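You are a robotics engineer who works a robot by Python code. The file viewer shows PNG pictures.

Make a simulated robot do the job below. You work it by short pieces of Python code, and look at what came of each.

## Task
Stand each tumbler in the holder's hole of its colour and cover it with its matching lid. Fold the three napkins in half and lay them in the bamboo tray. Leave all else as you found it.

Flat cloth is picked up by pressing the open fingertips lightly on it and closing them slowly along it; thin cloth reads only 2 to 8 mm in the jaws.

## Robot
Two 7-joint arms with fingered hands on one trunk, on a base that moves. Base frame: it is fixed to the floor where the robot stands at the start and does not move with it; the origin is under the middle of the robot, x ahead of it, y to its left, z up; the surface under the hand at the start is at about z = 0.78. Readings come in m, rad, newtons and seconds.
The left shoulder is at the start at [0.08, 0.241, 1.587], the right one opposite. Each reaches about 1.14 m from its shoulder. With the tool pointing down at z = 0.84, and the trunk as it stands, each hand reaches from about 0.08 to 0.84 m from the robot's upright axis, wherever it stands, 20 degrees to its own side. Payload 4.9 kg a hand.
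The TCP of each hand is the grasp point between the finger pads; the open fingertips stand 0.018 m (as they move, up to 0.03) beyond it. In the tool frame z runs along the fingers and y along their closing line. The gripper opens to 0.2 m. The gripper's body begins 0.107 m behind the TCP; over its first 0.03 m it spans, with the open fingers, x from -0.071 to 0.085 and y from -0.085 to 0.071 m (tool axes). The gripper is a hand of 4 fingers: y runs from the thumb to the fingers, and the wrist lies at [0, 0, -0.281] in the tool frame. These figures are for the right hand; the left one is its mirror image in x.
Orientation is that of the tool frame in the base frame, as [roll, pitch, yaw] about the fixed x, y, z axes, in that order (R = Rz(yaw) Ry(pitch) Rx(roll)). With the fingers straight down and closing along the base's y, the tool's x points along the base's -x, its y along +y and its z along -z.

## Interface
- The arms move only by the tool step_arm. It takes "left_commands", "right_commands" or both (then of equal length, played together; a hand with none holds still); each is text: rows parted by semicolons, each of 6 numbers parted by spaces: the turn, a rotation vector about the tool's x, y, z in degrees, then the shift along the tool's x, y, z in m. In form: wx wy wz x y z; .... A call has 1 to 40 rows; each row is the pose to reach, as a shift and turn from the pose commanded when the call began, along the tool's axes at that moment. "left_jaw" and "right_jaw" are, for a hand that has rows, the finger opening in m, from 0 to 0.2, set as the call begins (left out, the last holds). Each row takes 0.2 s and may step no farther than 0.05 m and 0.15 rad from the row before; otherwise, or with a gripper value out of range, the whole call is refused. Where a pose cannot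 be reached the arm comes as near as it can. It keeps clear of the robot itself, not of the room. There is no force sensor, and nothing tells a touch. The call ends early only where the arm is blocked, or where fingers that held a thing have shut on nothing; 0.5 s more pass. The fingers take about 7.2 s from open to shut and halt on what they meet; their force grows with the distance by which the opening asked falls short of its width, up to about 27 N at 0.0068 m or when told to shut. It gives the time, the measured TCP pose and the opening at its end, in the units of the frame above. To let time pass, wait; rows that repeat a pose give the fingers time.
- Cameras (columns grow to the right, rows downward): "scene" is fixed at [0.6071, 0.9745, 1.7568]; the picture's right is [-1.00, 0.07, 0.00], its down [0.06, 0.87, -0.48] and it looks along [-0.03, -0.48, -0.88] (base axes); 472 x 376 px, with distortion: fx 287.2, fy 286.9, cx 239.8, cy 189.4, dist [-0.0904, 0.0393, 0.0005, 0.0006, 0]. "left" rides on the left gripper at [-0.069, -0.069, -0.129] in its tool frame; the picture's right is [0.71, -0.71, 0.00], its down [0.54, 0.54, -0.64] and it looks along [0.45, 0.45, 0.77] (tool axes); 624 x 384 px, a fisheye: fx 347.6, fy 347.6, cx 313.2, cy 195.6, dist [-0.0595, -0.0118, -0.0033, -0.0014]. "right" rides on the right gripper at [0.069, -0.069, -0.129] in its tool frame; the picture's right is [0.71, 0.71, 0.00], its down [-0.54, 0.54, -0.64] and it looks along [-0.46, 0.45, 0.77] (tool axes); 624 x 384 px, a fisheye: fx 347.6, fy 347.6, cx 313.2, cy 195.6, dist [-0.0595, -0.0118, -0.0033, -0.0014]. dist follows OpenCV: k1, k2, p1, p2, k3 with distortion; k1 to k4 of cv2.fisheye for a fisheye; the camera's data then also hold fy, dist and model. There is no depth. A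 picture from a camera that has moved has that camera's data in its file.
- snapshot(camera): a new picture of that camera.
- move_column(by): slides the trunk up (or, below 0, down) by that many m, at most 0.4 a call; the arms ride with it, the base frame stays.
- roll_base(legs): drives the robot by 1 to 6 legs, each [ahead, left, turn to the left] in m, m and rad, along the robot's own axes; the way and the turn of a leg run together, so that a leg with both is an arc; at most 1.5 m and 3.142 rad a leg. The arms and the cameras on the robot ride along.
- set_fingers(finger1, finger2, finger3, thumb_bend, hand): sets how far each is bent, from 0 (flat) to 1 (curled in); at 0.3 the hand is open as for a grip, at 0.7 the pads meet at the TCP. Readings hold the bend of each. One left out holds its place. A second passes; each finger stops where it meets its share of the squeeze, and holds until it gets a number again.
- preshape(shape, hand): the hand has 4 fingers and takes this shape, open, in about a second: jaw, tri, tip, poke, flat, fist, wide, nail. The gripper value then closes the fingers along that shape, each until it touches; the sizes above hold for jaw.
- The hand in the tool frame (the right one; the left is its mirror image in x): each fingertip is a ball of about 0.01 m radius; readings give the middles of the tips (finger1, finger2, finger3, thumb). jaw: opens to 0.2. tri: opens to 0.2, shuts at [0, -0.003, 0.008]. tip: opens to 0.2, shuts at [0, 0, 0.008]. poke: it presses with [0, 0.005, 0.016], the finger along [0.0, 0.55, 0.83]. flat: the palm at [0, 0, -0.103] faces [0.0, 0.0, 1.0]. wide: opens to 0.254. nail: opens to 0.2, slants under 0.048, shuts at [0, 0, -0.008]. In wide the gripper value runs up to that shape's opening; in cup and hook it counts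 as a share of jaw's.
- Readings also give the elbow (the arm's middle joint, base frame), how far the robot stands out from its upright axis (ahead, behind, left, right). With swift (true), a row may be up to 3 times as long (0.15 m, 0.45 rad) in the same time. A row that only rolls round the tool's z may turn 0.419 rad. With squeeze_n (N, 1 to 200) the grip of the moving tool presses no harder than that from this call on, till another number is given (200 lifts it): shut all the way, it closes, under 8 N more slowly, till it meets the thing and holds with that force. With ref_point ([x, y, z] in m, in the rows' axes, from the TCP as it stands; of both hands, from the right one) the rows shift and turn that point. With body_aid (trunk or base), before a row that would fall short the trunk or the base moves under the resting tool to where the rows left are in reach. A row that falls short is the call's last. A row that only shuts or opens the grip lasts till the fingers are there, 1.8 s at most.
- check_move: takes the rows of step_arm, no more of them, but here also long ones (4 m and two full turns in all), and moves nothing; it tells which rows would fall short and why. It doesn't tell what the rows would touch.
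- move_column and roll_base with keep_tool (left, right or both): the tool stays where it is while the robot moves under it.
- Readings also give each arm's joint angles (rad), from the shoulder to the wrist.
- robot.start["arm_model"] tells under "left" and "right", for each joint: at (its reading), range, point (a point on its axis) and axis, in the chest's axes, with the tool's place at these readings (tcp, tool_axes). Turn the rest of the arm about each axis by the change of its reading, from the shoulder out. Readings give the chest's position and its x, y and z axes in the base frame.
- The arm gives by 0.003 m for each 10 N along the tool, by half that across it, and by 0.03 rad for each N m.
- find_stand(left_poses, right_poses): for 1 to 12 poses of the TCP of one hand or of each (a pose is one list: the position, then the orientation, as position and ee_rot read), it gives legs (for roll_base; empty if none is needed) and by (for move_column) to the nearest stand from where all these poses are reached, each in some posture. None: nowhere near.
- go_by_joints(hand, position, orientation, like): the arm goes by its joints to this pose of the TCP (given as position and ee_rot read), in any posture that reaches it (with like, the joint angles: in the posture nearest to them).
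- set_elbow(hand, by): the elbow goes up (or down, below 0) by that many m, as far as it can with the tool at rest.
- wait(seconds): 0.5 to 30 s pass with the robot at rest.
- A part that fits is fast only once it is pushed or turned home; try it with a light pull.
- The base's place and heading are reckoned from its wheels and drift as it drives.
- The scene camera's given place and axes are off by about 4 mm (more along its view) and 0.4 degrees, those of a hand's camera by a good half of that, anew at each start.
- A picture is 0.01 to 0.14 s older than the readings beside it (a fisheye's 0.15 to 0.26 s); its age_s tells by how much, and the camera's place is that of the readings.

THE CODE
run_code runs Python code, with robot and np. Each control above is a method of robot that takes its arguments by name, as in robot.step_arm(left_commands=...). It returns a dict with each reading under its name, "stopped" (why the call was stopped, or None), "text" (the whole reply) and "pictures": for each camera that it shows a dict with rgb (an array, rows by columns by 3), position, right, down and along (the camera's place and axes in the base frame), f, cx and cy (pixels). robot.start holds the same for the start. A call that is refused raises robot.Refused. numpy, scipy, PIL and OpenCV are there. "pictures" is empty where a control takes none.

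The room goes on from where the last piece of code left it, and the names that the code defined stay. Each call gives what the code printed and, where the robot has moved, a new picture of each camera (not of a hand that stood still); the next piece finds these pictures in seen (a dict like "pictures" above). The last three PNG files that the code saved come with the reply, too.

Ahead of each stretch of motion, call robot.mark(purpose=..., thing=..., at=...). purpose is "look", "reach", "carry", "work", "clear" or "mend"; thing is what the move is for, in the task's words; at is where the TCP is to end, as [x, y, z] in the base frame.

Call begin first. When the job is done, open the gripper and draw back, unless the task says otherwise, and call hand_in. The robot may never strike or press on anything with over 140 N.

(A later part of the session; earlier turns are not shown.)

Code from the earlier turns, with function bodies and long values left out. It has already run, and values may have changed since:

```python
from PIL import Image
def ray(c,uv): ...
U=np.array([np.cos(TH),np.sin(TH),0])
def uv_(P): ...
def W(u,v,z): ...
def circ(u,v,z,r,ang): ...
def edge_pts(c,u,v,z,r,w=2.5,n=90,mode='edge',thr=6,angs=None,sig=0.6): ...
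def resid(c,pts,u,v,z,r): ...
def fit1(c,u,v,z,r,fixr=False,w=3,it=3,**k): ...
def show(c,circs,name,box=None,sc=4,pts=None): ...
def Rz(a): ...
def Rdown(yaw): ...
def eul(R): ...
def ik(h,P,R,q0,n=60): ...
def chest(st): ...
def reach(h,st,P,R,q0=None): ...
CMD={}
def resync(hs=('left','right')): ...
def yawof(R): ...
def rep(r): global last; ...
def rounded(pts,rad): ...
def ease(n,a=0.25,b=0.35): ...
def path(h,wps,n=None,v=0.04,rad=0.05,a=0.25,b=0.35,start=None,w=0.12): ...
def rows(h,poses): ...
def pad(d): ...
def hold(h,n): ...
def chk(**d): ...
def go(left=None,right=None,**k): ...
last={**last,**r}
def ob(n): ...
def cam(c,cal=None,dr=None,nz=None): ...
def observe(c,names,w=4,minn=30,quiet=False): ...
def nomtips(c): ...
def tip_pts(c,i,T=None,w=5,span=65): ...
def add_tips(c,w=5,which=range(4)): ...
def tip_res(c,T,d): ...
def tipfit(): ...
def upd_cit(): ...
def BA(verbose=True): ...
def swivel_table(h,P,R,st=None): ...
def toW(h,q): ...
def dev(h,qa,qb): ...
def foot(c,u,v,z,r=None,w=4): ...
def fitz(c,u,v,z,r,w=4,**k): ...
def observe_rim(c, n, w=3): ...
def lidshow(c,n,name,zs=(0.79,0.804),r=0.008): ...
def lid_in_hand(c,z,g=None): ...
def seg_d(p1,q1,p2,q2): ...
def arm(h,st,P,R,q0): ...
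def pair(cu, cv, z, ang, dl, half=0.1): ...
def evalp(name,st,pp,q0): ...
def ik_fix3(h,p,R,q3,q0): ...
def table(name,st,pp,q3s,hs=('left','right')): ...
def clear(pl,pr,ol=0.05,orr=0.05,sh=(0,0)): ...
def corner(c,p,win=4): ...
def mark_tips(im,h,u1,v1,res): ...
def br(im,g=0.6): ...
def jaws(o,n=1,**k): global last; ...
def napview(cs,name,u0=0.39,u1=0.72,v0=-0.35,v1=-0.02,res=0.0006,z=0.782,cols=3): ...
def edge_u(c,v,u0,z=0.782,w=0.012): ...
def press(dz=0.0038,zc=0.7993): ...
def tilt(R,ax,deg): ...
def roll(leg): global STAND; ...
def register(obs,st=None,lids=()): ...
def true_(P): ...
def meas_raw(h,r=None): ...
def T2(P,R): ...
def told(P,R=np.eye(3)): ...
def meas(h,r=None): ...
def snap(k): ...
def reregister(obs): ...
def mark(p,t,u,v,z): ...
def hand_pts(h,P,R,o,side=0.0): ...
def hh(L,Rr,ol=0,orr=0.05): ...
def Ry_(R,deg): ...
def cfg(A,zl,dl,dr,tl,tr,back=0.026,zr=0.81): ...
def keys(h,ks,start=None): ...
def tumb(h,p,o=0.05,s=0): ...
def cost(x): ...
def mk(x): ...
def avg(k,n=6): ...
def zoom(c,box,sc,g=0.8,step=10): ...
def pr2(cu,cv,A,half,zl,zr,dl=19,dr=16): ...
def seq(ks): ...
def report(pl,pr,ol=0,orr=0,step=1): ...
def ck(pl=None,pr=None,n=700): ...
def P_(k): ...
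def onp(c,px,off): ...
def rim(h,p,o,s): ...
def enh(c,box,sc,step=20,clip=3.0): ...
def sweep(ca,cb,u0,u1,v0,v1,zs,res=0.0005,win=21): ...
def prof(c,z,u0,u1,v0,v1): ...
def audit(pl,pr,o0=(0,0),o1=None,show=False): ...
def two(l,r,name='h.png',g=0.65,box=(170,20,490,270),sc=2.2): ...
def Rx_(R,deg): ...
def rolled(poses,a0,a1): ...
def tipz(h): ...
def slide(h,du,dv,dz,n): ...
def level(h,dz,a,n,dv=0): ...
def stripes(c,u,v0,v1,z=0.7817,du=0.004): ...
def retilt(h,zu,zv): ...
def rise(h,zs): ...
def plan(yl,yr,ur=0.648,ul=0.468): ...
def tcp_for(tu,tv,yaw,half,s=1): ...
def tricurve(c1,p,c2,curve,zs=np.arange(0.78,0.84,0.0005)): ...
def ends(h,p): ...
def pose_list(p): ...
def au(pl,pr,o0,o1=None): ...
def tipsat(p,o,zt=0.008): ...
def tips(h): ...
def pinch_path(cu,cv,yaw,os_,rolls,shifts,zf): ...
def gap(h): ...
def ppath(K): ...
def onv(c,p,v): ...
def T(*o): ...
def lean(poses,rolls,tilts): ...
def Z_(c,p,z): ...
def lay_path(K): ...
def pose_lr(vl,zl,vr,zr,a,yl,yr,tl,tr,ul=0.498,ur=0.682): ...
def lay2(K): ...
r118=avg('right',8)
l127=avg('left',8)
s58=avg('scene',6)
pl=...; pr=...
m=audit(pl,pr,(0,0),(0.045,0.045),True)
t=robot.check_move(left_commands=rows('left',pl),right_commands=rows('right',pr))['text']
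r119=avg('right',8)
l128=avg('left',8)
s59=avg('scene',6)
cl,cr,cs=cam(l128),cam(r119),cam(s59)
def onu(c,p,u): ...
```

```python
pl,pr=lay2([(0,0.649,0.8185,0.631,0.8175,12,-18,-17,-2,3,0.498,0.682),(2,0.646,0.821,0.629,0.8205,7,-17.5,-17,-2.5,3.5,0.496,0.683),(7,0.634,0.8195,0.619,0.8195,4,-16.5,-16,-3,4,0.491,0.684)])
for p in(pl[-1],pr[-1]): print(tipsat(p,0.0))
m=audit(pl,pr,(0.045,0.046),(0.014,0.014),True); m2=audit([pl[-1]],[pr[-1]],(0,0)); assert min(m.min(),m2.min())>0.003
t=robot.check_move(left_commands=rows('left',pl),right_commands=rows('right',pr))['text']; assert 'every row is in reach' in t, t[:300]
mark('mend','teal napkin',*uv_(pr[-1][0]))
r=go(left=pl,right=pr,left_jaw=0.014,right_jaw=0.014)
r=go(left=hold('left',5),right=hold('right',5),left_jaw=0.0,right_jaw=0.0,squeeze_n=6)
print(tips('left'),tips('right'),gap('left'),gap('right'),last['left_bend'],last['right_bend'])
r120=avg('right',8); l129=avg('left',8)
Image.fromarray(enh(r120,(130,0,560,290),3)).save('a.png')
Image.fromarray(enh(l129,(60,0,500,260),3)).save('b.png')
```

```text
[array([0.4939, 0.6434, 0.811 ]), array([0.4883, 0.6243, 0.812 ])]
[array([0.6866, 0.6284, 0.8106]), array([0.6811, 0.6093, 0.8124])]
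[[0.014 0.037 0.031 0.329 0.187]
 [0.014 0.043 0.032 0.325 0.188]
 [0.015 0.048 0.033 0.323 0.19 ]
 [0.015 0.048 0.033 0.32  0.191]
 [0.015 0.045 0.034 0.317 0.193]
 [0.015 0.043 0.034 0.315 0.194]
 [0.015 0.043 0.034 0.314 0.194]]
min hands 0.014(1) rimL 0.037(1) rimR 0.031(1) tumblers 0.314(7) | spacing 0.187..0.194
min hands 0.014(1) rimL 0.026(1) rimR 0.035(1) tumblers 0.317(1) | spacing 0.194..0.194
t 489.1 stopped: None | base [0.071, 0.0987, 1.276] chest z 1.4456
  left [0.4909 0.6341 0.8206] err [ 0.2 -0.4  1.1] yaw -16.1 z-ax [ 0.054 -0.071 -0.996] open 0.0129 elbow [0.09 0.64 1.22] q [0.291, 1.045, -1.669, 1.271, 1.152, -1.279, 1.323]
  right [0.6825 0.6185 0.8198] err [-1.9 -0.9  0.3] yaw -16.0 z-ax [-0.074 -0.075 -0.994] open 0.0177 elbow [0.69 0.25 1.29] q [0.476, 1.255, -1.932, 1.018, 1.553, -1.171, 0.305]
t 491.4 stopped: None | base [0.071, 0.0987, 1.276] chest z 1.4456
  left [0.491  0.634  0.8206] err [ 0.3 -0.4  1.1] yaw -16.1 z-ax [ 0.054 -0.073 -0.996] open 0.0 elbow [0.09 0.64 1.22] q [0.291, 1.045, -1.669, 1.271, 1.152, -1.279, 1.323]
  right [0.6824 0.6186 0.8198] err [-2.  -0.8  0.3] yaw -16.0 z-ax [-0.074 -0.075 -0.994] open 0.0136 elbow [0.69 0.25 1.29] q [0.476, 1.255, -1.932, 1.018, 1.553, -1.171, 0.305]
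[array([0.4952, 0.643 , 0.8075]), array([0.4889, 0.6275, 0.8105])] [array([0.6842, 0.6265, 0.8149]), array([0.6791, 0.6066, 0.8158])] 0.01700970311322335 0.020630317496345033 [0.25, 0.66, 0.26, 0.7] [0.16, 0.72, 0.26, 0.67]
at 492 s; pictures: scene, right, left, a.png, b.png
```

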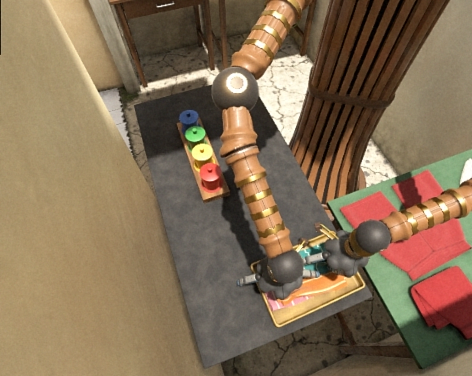

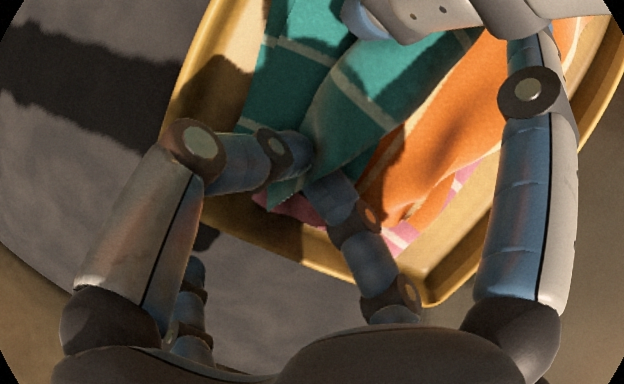

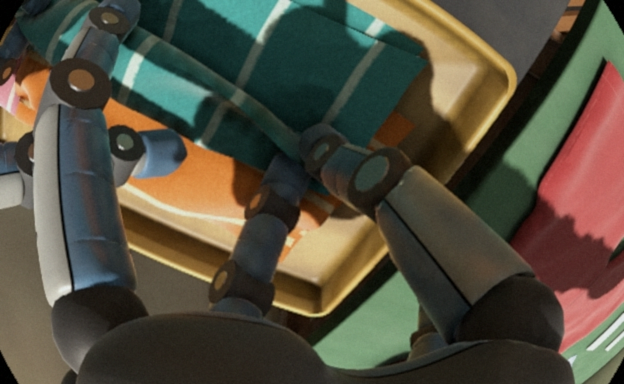

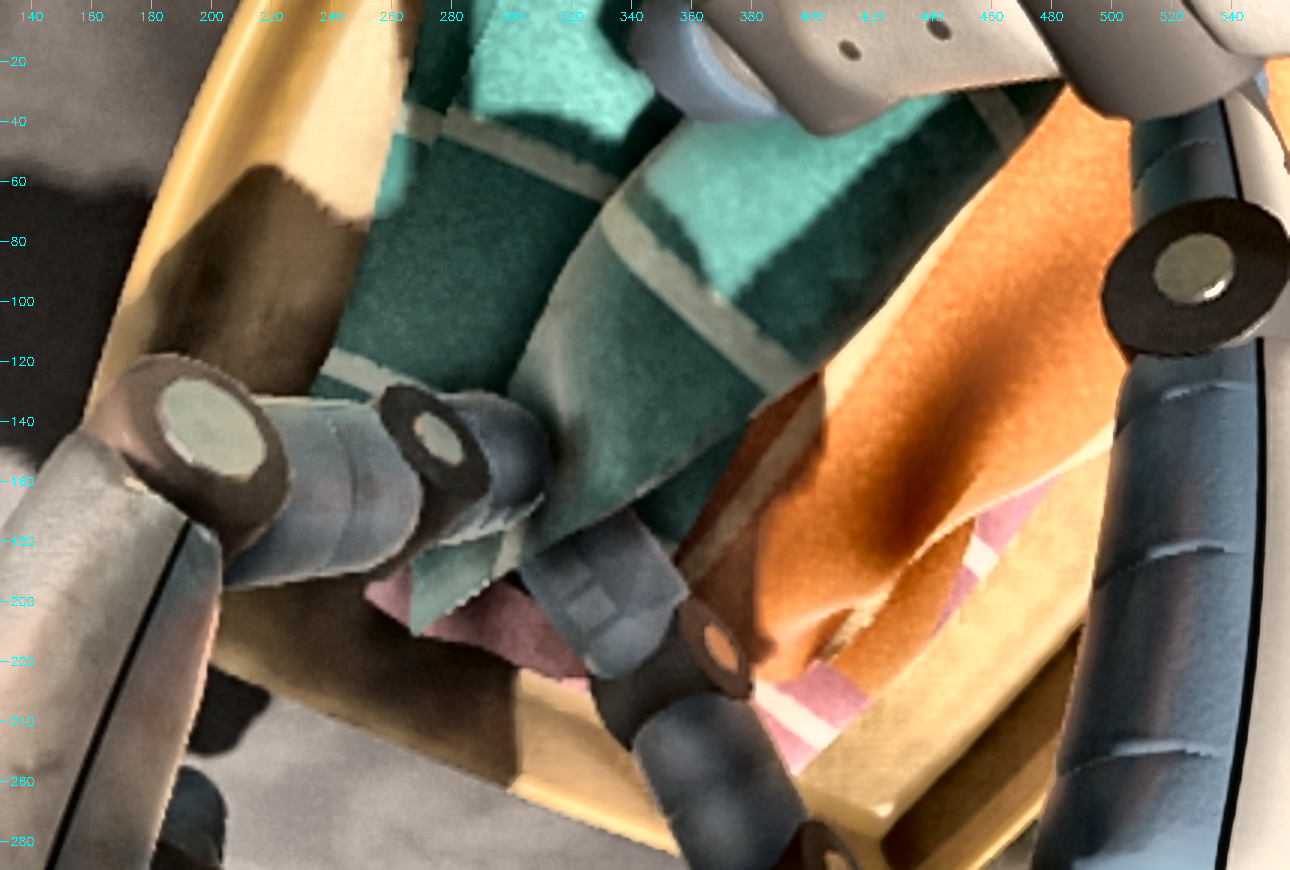

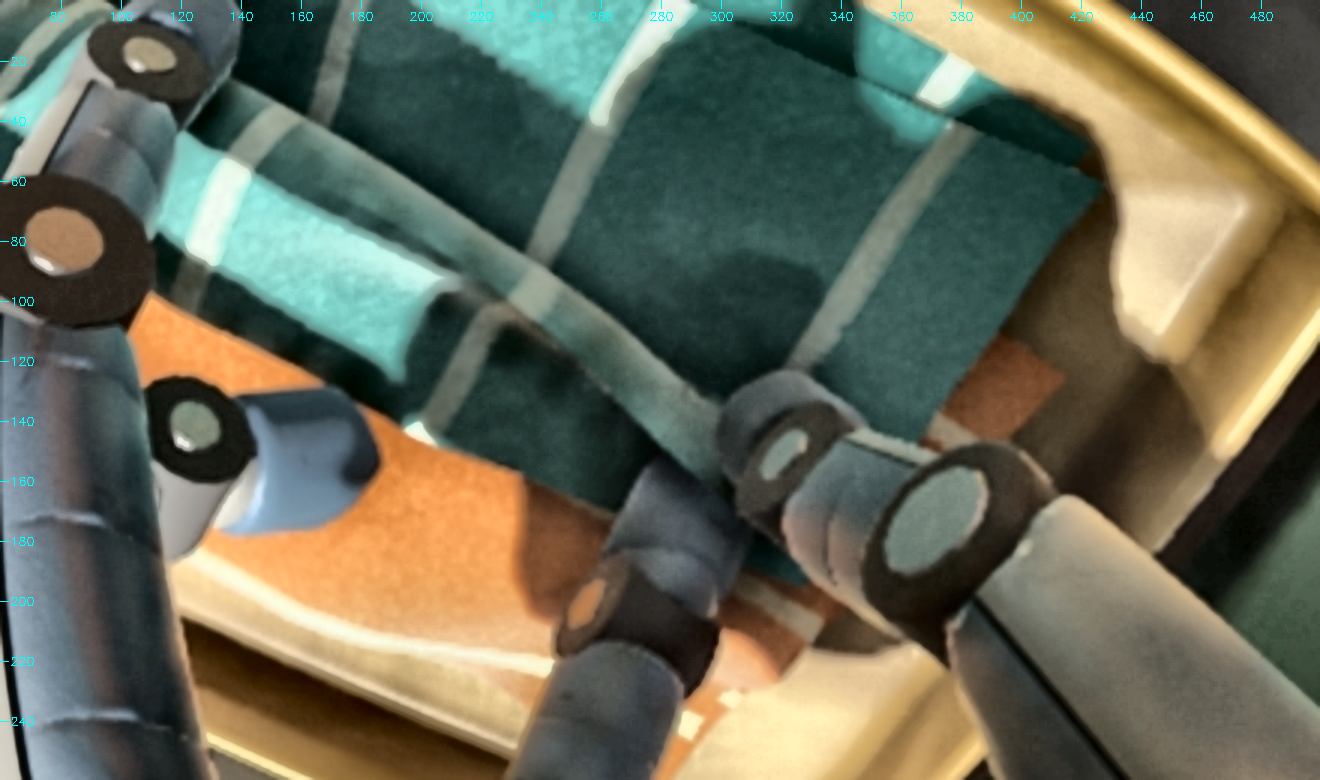

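```python
pl,pr=lay2([(0,0.634,0.8195,0.619,0.8195,4,-16.5,-16,-3,4,0.491,0.684),(8,0.625,0.845,0.621,0.845,4,-14,-13,-3,4,0.492,0.684)])
m=audit(pl,pr); assert m.min()>0.003
mark('mend','teal napkin',*uv_(pr[-1][0]))
r=go(left=pl,right=pr)
print(tips('left'),tips('right'),gap('left'),gap('right'),last['left_bend'],last['right_bend'])
r121=avg('right',8); l130=avg('left',8); s60=avg('scene',4)
Image.fromarray(enh(r121,(130,0,560,290),3)).save('a.png')
Image.fromarray(enh(l130,(60,0,500,260),3)).save('b.png')
napview([r120,r121,l130],'c.png',0.39,0.78,0.51,0.78,0.0005,0.789)
```

```text
min hands 0.014(1) rimL 0.026(1) rimR 0.036(1) tumblers 0.317(1) | spacing 0.193..0.194
t 493.8 stopped: None | base [0.071, 0.0987, 1.276] chest z 1.4457
  left [0.492  0.6247 0.8461] err [ 0.3 -0.7  1.1] yaw -14.1 z-ax [ 0.052 -0.07  -0.996] open 0.0 elbow [0.08 0.64 1.22] q [0.305, 1.059, -1.653, 1.339, 1.147, -1.326, 1.398]
  right [0.6818 0.6205 0.8456] err [-2.6 -0.9  0.6] yaw -13.3 z-ax [-0.072 -0.073 -0.995] open 0.0136 elbow [0.7  0.25 1.31] q [0.492, 1.299, -1.939, 1.075, 1.571, -1.187, 0.29]
[array([0.4961, 0.6354, 0.8328]), array([0.4901, 0.6181, 0.836 ])] [array([0.6832, 0.6285, 0.8408]), array([0.679 , 0.6083, 0.8416])] 0.018595967304767987 0.020630317496345033 [0.26, 0.66, 0.26, 0.7] [0.16, 0.72, 0.26, 0.67]
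at 494 s; pictures: scene, right, left, a.png, b.png, c.png
```

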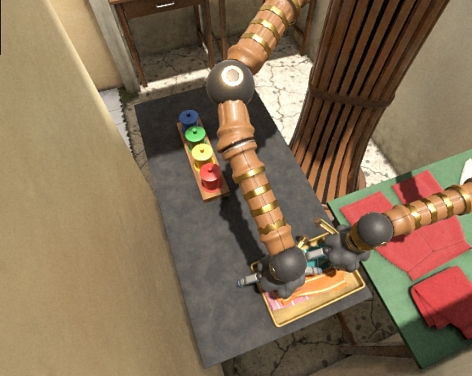

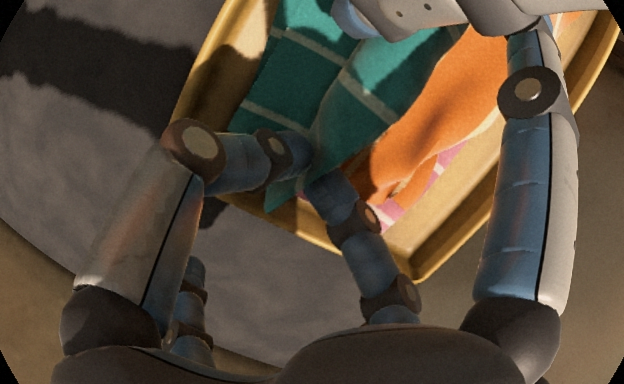

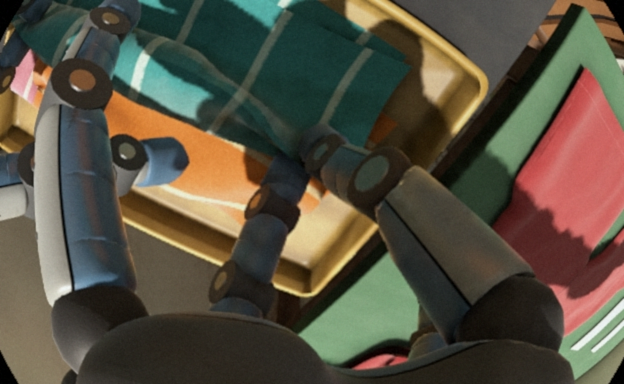

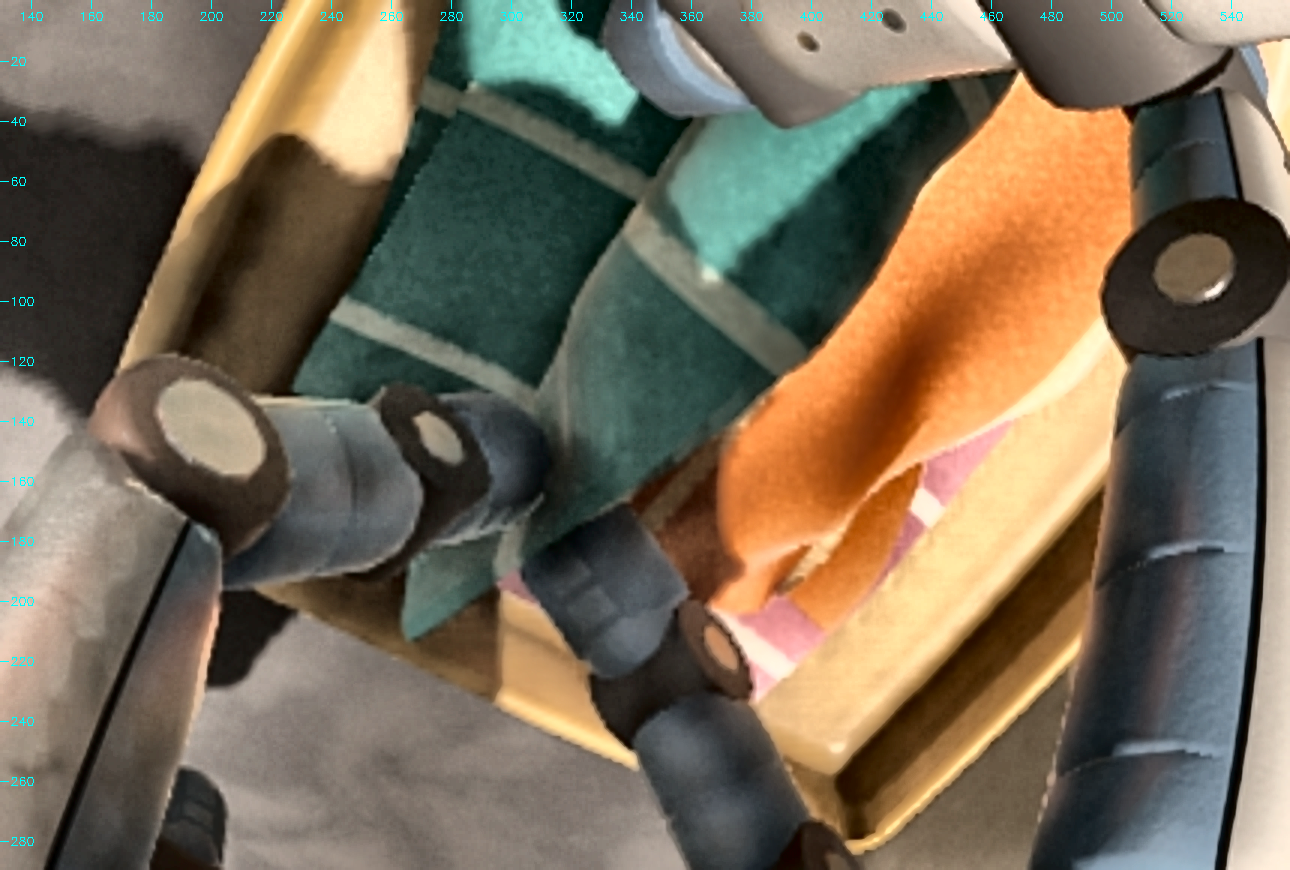

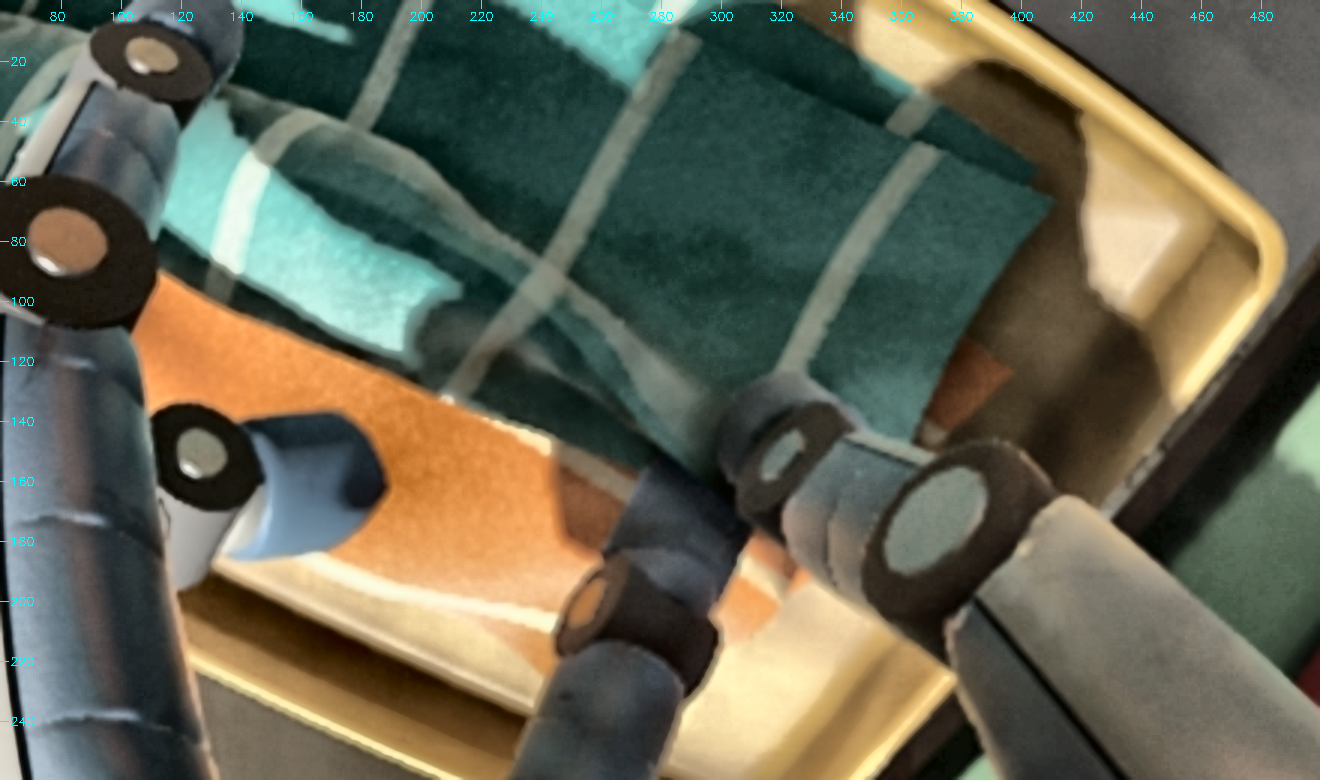

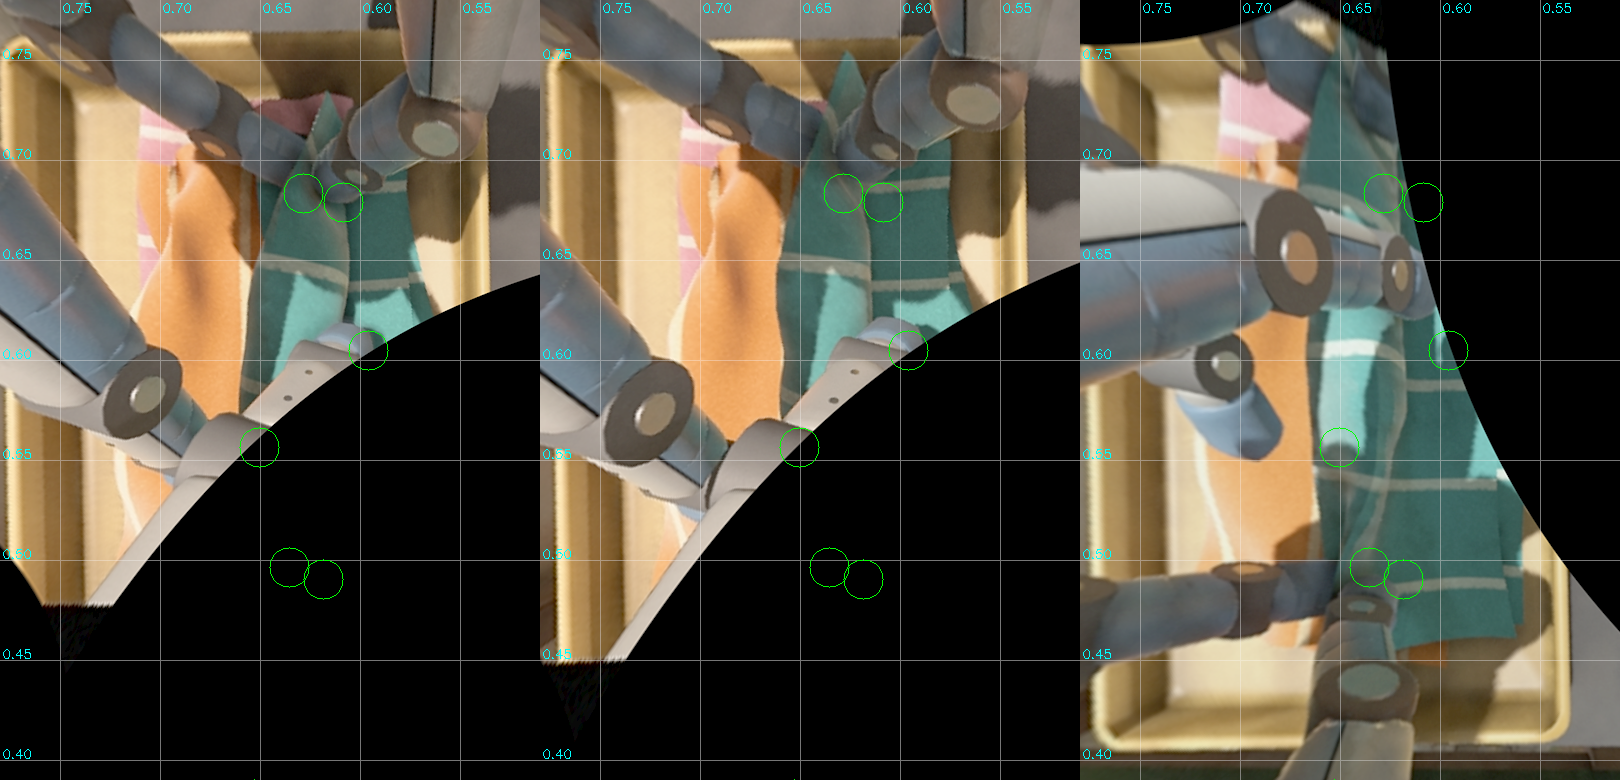

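```python
pl,pr=lay2([(0,0.625,0.845,0.621,0.845,4,-14,-13,-3,4,0.492,0.684),(4,0.627,0.851,0.633,0.852,5,-12,-11,-3,4,0.492,0.684),(9,0.639,0.835,0.649,0.832,5,-10,-9,-3,4,0.492,0.684),(15,0.647,0.8175,0.658,0.8115,4,-10,-9,-3,4.5,0.492,0.684)])
m=audit(pl,pr); assert m.min()>0.003
t=robot.check_move(left_commands=rows('left',pl),right_commands=rows('right',pr))['text']; assert 'every row is in reach' in t, t[:300]
mark('work','teal napkin',*uv_(pr[-1][0]))
r=go(left=pl,right=pr)
print(tips('left'),tips('right'),gap('left'),gap('right'),last['left_bend'],last['right_bend'])
r122=avg('right',8); l131=avg('left',8); s61=avg('scene',4)
Image.fromarray(enh(r122,(130,0,560,290),3)).save('a.png')
Image.fromarray(enh(l131,(60,0,500,260),3)).save('b.png')
napview([s61,r122,l131],'c.png',0.39,0.78,0.51,0.78,0.0005,0.789)
```

```text
min hands 0.015(9) rimL 0.027(15) rimR 0.036(15) tumblers 0.318(1) | spacing 0.193..0.193
t 497.2 stopped: None | base [0.071, 0.0987, 1.276] chest z 1.4457
  left [0.492  0.6467 0.8189] err [ 0.3 -0.7  1.4] yaw -9.9 z-ax [ 0.056 -0.071 -0.996] open 0.0 elbow [0.09 0.63 1.22] q [0.288, 1.035, -1.642, 1.237, 1.145, -1.283, 1.395]
  right [0.6818 0.6585 0.8116] err [-2.7  0.1  0.1] yaw -8.9 z-ax [-0.08  -0.072 -0.994] open 0.0136 elbow [0.65 0.29 1.28] q [0.34, 1.216, -1.869, 0.782, 1.595, -1.189, 0.068]
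[array([0.4953, 0.6576, 0.8056]), array([0.4906, 0.6399, 0.8089])] [array([0.6825, 0.6666, 0.8068]), array([0.6799, 0.6462, 0.8075])] 0.018595967304767987 0.020630317496345033 [0.26, 0.66, 0.26, 0.7] [0.16, 0.72, 0.26, 0.67]
at 497 s; pictures: scene, right, left, a.png, b.png, c.png
```

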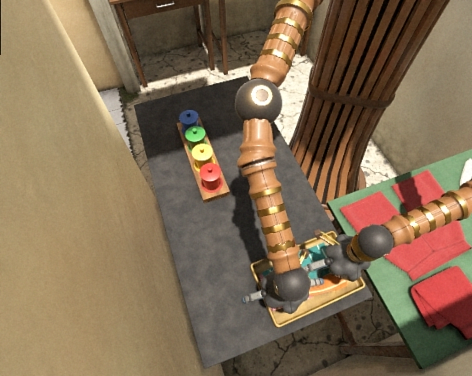

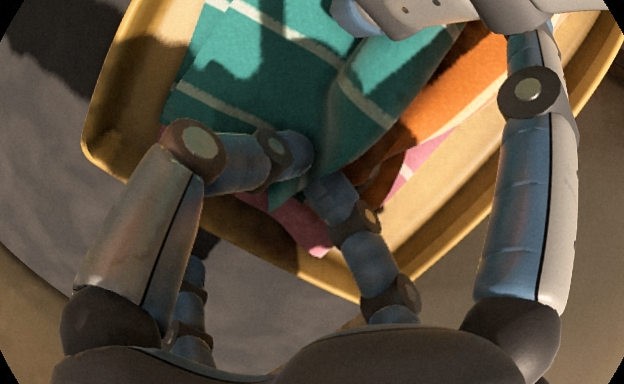

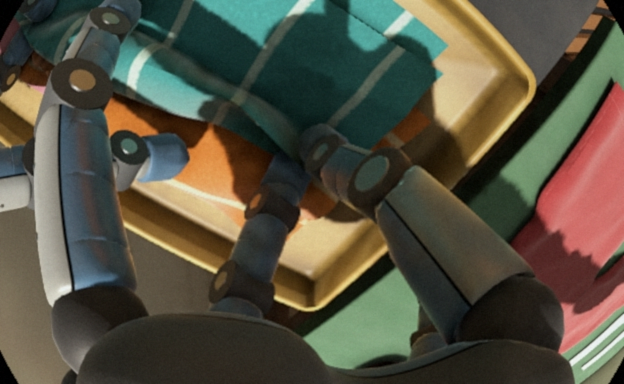

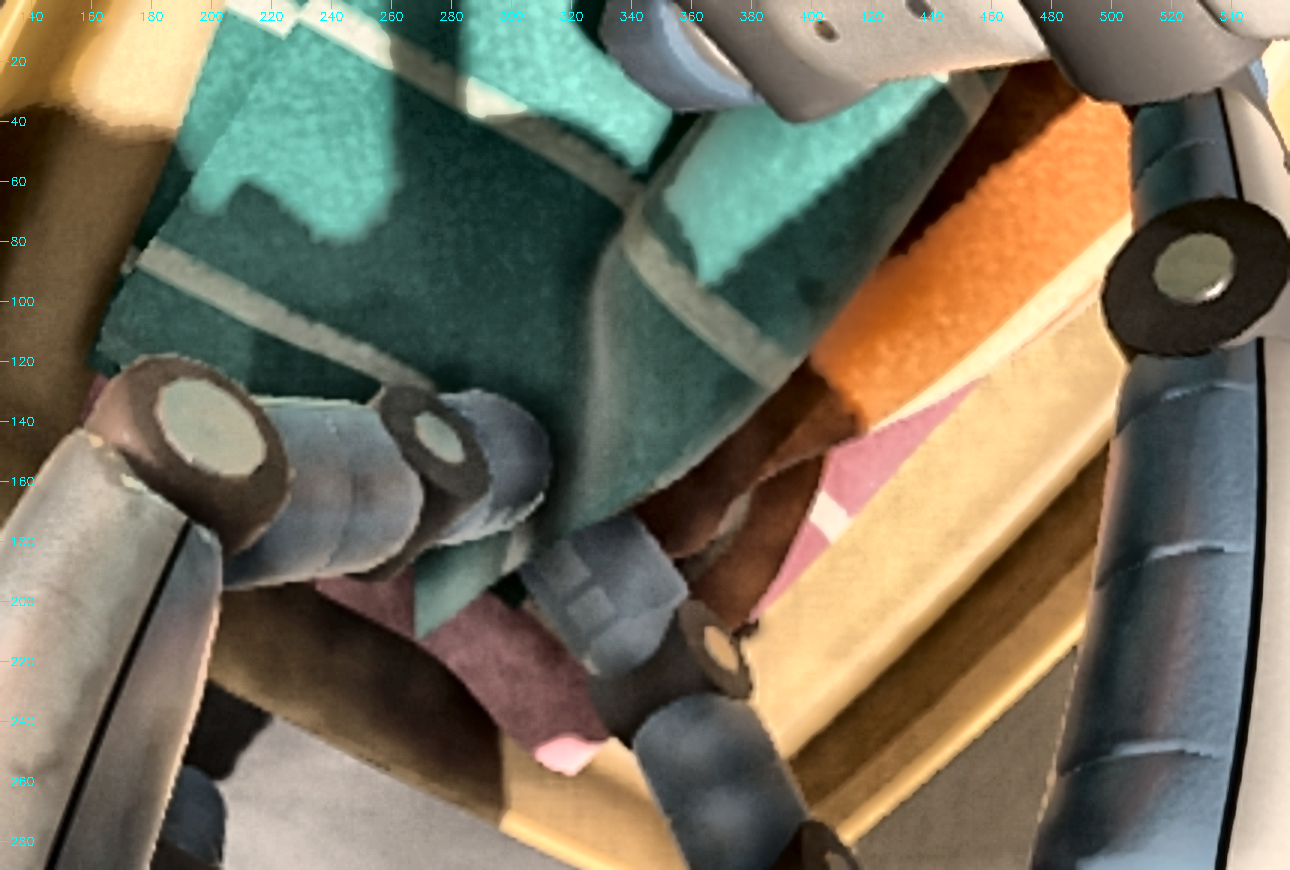

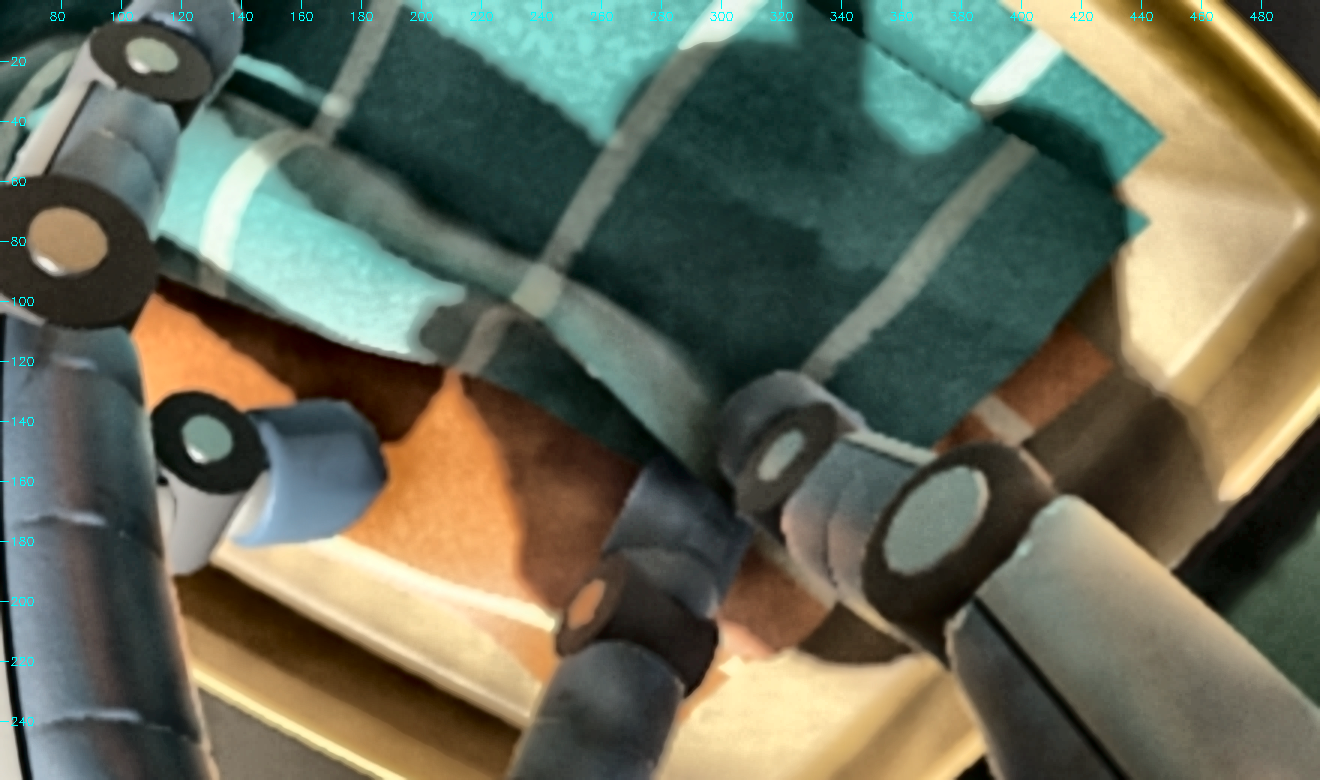

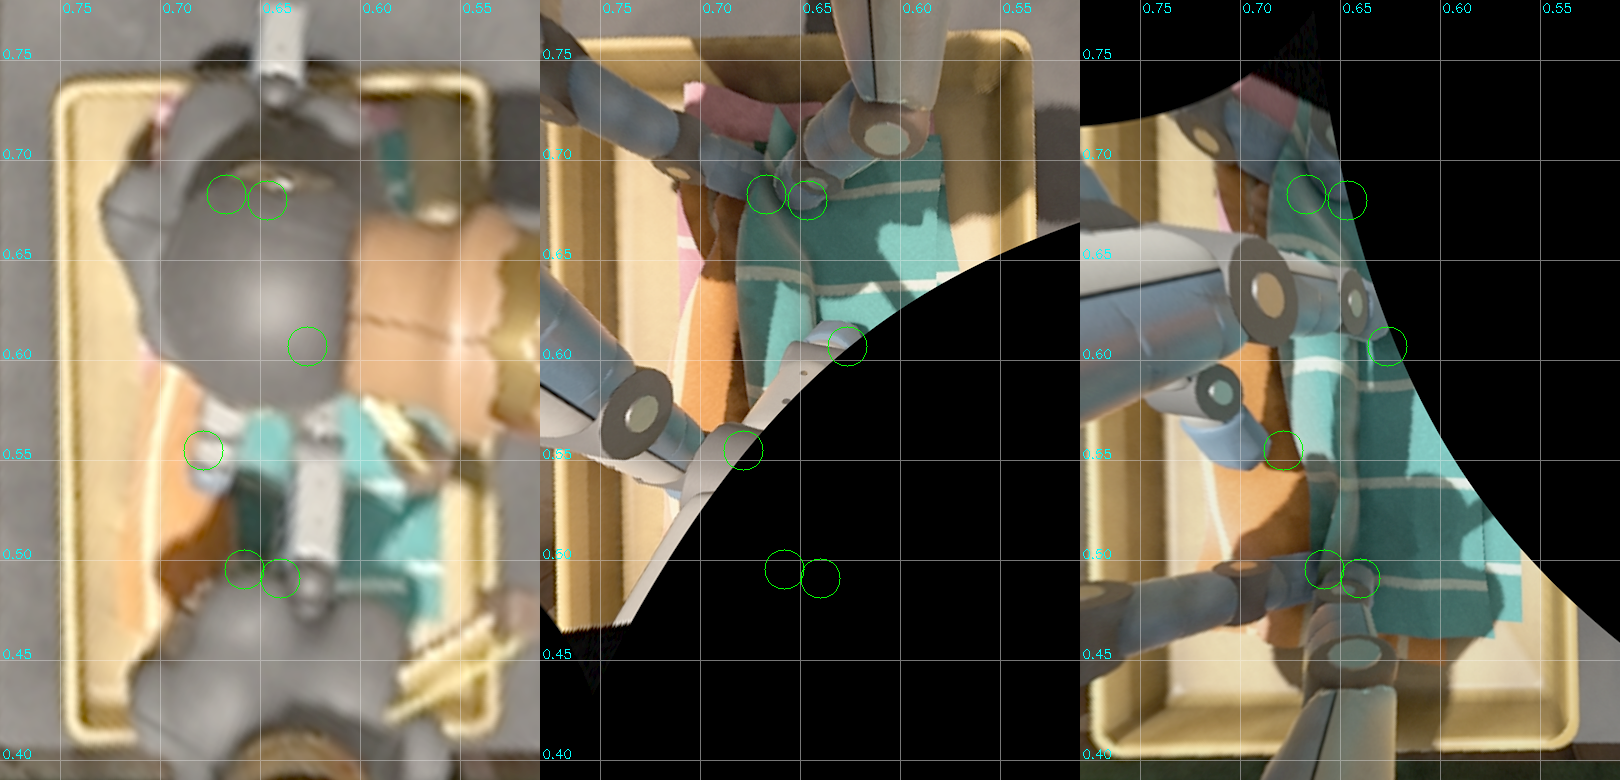

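```python
pl,pr=lay2([(0,0.647,0.8175,0.658,0.8115,4,-10,-9,-3,4.5,0.492,0.684),(2,0.648,0.818,0.660,0.8125,3,-10,-9,-3,4.5,0.492,0.684),(7,0.661,0.820,0.671,0.817,0,-10,-9,-3,4.5,0.492,0.684),
 (11,0.673,0.83,0.684,0.828,0,-11,-10,-3,4.5,0.490,0.684),(18,0.668,0.875,0.679,0.875,0,-12,-11,-3,4.5,0.484,0.69)])
m=audit(pl,pr,(0,0),(0.035,0.035)); assert m.min()>0.003
t=robot.check_move(left_commands=rows('left',pl),right_commands=rows('right',pr))['text']; assert 'every row is in reach' in t, t[:300]
mark('clear','teal napkin',*uv_(pr[-1][0]))
r=go(left=pl,right=pr,left_jaw=0.035,right_jaw=0.035)
print(tips('left'),tips('right'))
r123=avg('right',8); l132=avg('left',8); s62=avg('scene',4)
Image.fromarray(enh(r123,(130,0,560,290),3)).save('a.png')
Image.fromarray(enh(l132,(60,0,500,260),3)).save('b.png')
napview([s62,r123,l132],'c.png',0.39,0.78,0.51,0.78,0.0005,0.789)
```

```text
min hands 0.015(7) rimL 0.027(1) rimR 0.019(10) tumblers 0.348(4) | spacing 0.193..0.207
t 501.1 stopped: None | base [0.071, 0.0987, 1.276] chest z 1.4462
  left [0.4842 0.6674 0.876 ] err [ 0.5 -0.6  1. ] yaw -11.7 z-ax [ 0.052  0.    -0.999] open 0.0365 elbow [0.07 0.66 1.24] q [0.339, 1.105, -1.646, 1.367, 1.115, -1.358, 1.438]
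  right [0.6884 0.6787 0.8754] err [-2.1 -0.3  0.4] yaw -10.9 z-ax [-0.083  0.    -0.997] open 0.0342 elbow [0.68 0.28 1.32] q [0.414, 1.311, -1.869, 0.941, 1.614, -1.175, 0.171]
[array([0.4898, 0.6935, 0.8681]), array([0.4788, 0.6412, 0.8671])] [array([0.6929, 0.7054, 0.8673]), array([0.6826, 0.6525, 0.8681])]
at 501 s; pictures: scene, right, left, a.png, b.png, c.png
```

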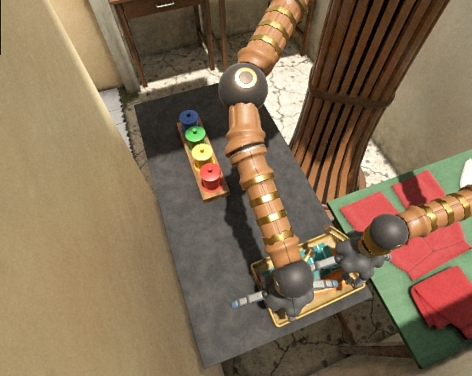

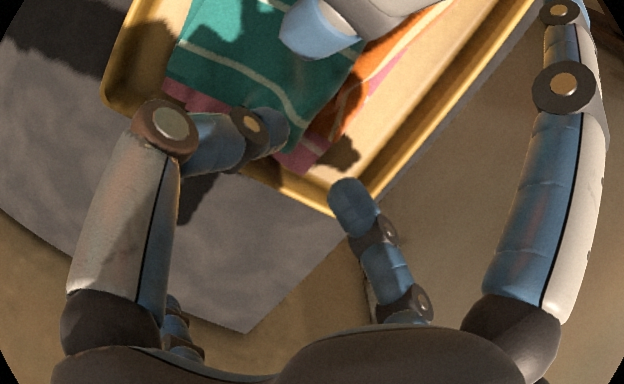

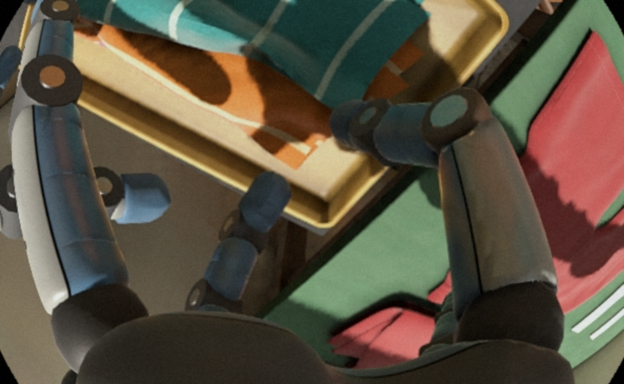

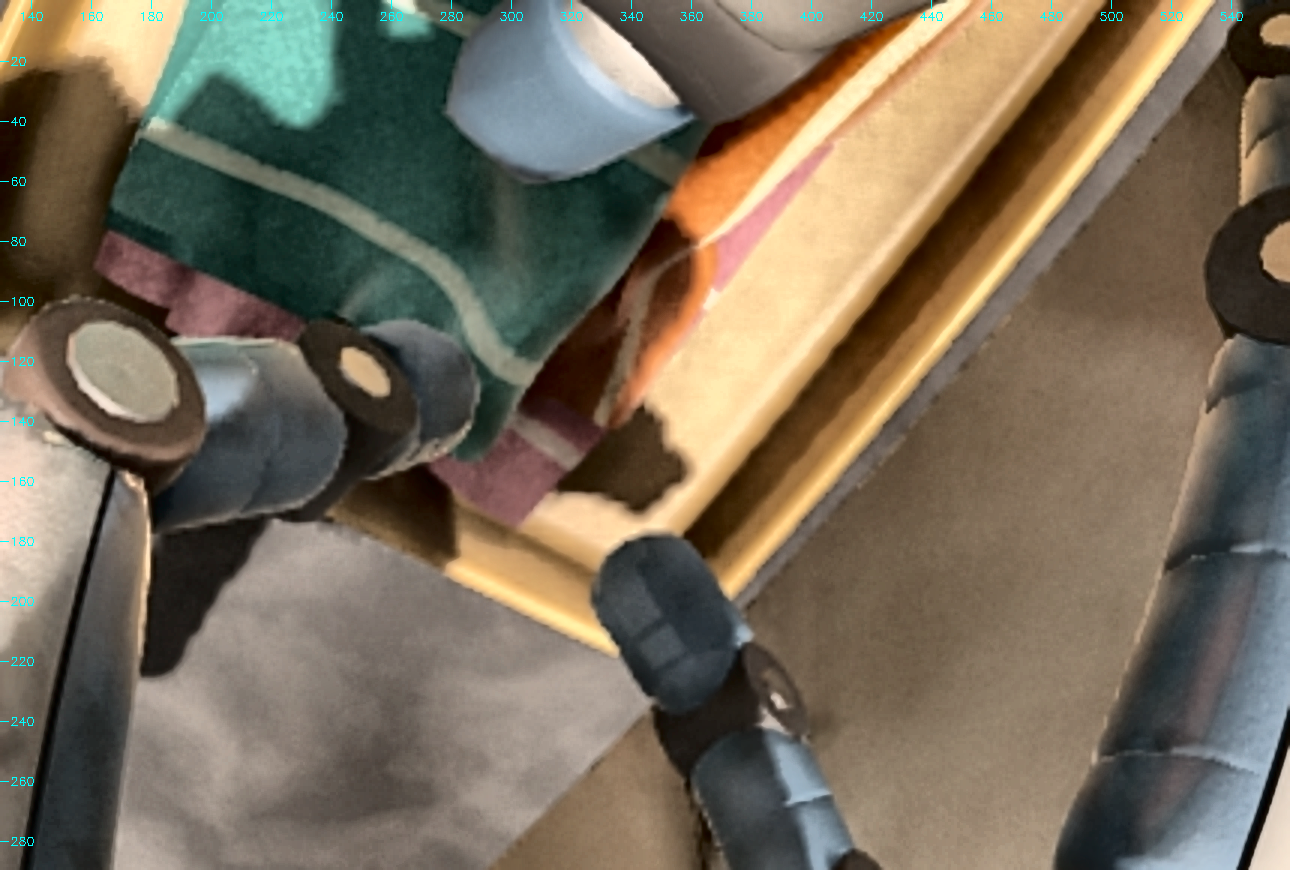

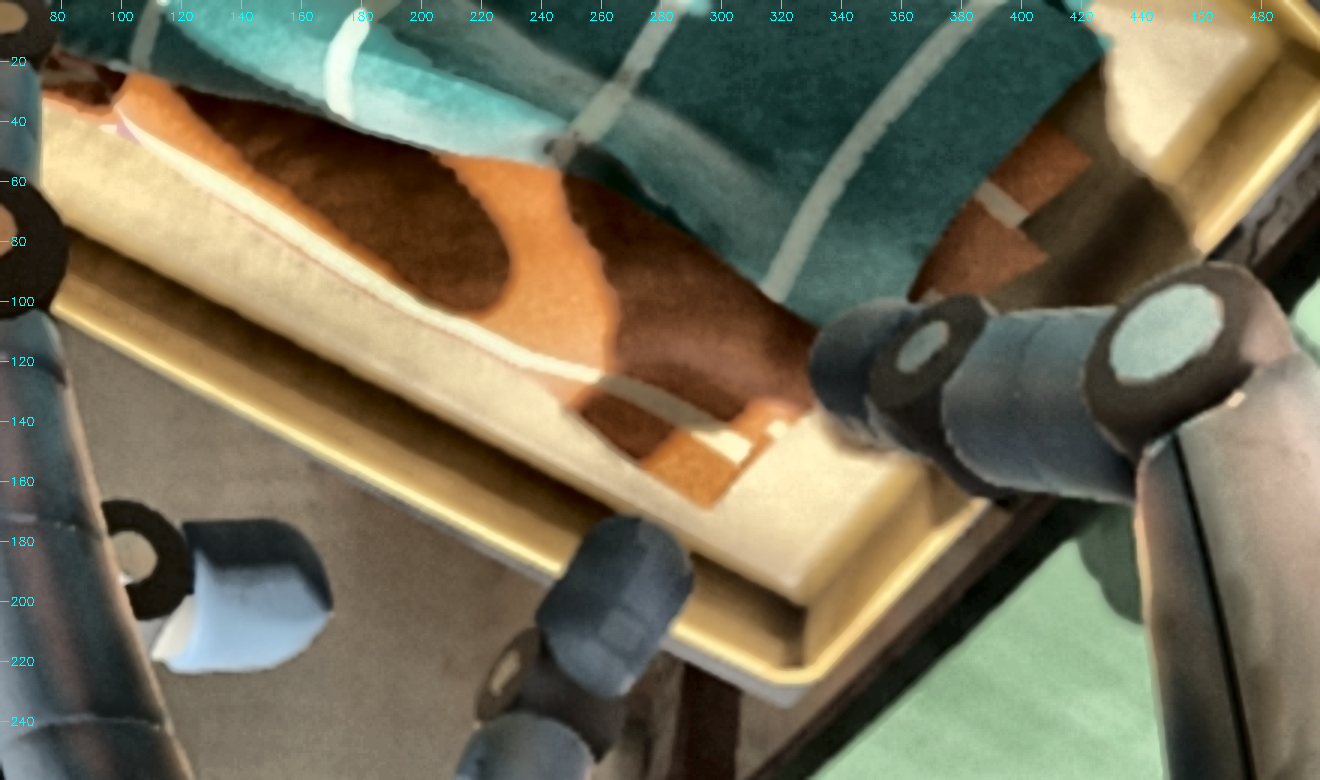

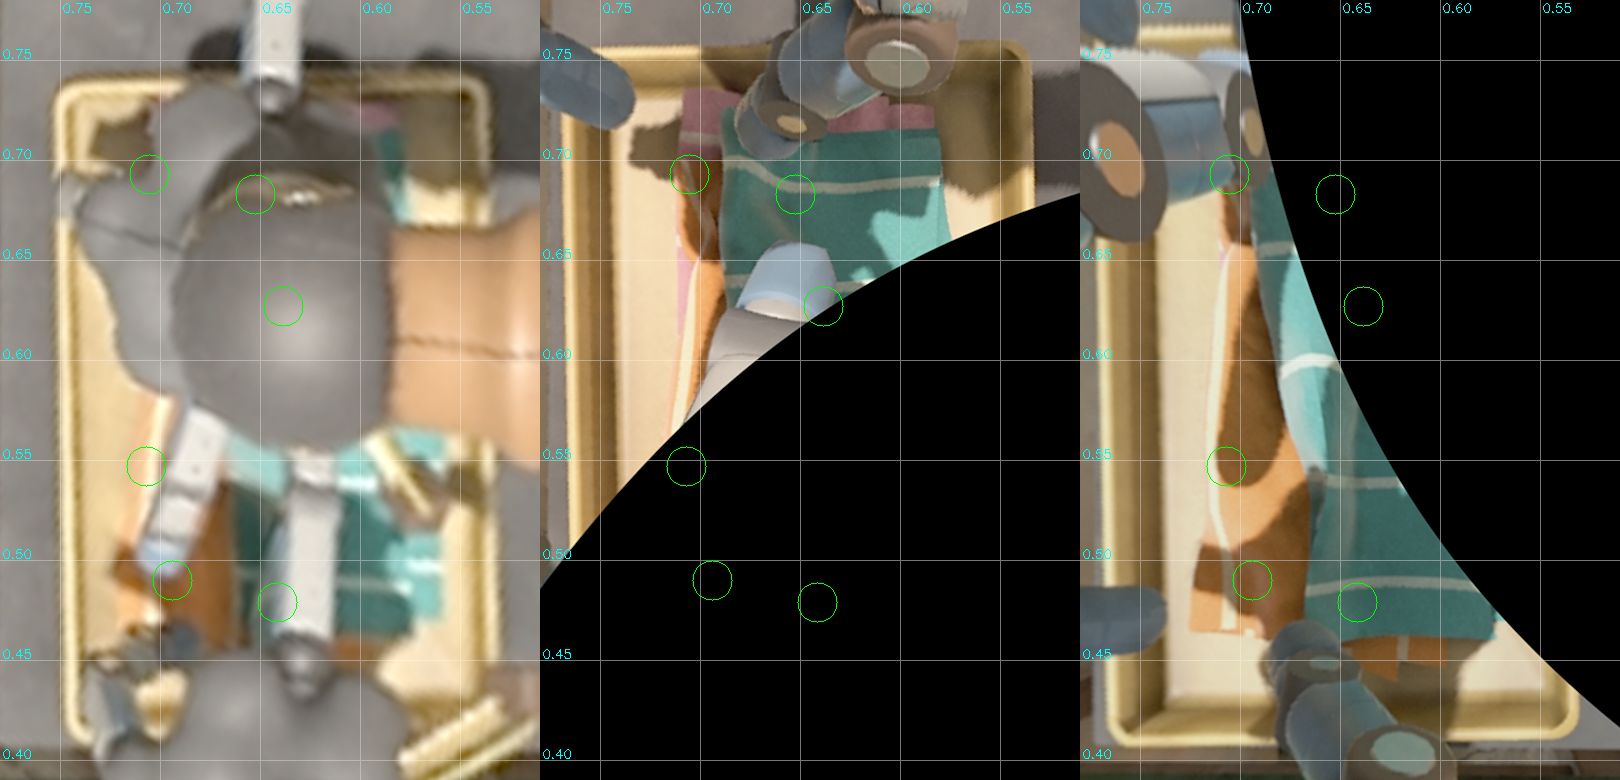

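```python
pl=keys('left',[(5,0.45,0.655,0.93,-12,0),(16,0.29,0.50,1.05,-20,0)],(CMD['left'][0],Rdown(-12)))
pr=keys('right',[(5,0.683,0.66,0.93,-11,0),(16,0.60,0.44,1.03,-8,0)],(CMD['right'][0],Rdown(-11)))
n=len(pl); f=np.clip(1-np.arange(1,n+1)/8,0,1)
pl=lean(pl,0*f,-3*f); pr=lean(pr,0*f,4.5*f)
m=audit(pl,pr,(0.035,0.035),(0.09,0.09),True); assert m.min()>0.003
t=robot.check_move(left_commands=rows('left',pl),right_commands=rows('right',pr))['text']; assert 'every row is in reach' in t, t[:400]
mark('clear','teal napkin',*uv_(pr[-1][0]))
r=go(left=pl,right=pr,left_jaw=0.09,right_jaw=0.09)
r124=avg('right',10); l133=avg('left',10); s63=avg('scene',12)
Image.fromarray(enh(s63,(235,215,385,340),7,clip=1.5)).save('a.png')
Image.fromarray(np.vstack([br(r124['rgb']),br(l133['rgb'])])).resize((1123,1382),Image.BICUBIC).save('b.png')
napview([s63,r124,l133],'c.png',0.39,0.78,0.51,0.78,0.0005,0.789)
```

```text
[[0.026 0.063 0.056 0.356 0.209]
 [0.026 0.069 0.066 0.354 0.214]
 [0.025 0.078 0.079 0.35  0.22 ]
 [0.025 0.089 0.094 0.347 0.227]
 [0.025 0.1   0.106 0.344 0.233]
 [0.025 0.111 0.119 0.336 0.24 ]
 [0.024 0.125 0.126 0.324 0.249]
 [0.02  0.139 0.134 0.309 0.258]
 [0.016 0.154 0.146 0.293 0.267]
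 [0.011 0.172 0.162 0.278 0.277]
 [0.007 0.189 0.172 0.263 0.287]
 [0.005 0.206 0.179 0.247 0.296]
 [0.006 0.222 0.188 0.231 0.304]
 [0.009 0.234 0.196 0.218 0.311]
 [0.011 0.242 0.202 0.211 0.315]
 [0.012 0.245 0.205 0.208 0.316]]
min hands 0.005(12) rimL 0.063(1) rimR 0.056(1) tumblers 0.208(16) | spacing 0.209..0.316
t 504.9 stopped: None | base [0.071, 0.0987, 1.276] chest z 1.4461
  left [0.2899 0.4996 1.0513] err [-0.1 -0.4  1.3] yaw -20.2 z-ax [ 0.002 -0.003 -1.   ] open 0.0909 elbow [-0.06  0.7   1.29] q [0.675, 1.227, -1.689, 2.288, 1.23, -1.705, 1.817]
  right [0.5986 0.4391 1.0308] err [-1.4 -0.9  0.8] yaw -8.1 z-ax [-0.002 -0.003 -1.   ] open 0.0894 elbow [0.78 0.08 1.46] q [0.923, 1.641, -1.939, 2.082, 1.447, -1.216, 0.749]
at 505 s; pictures: scene, right, left, a.png, b.png, c.png
```

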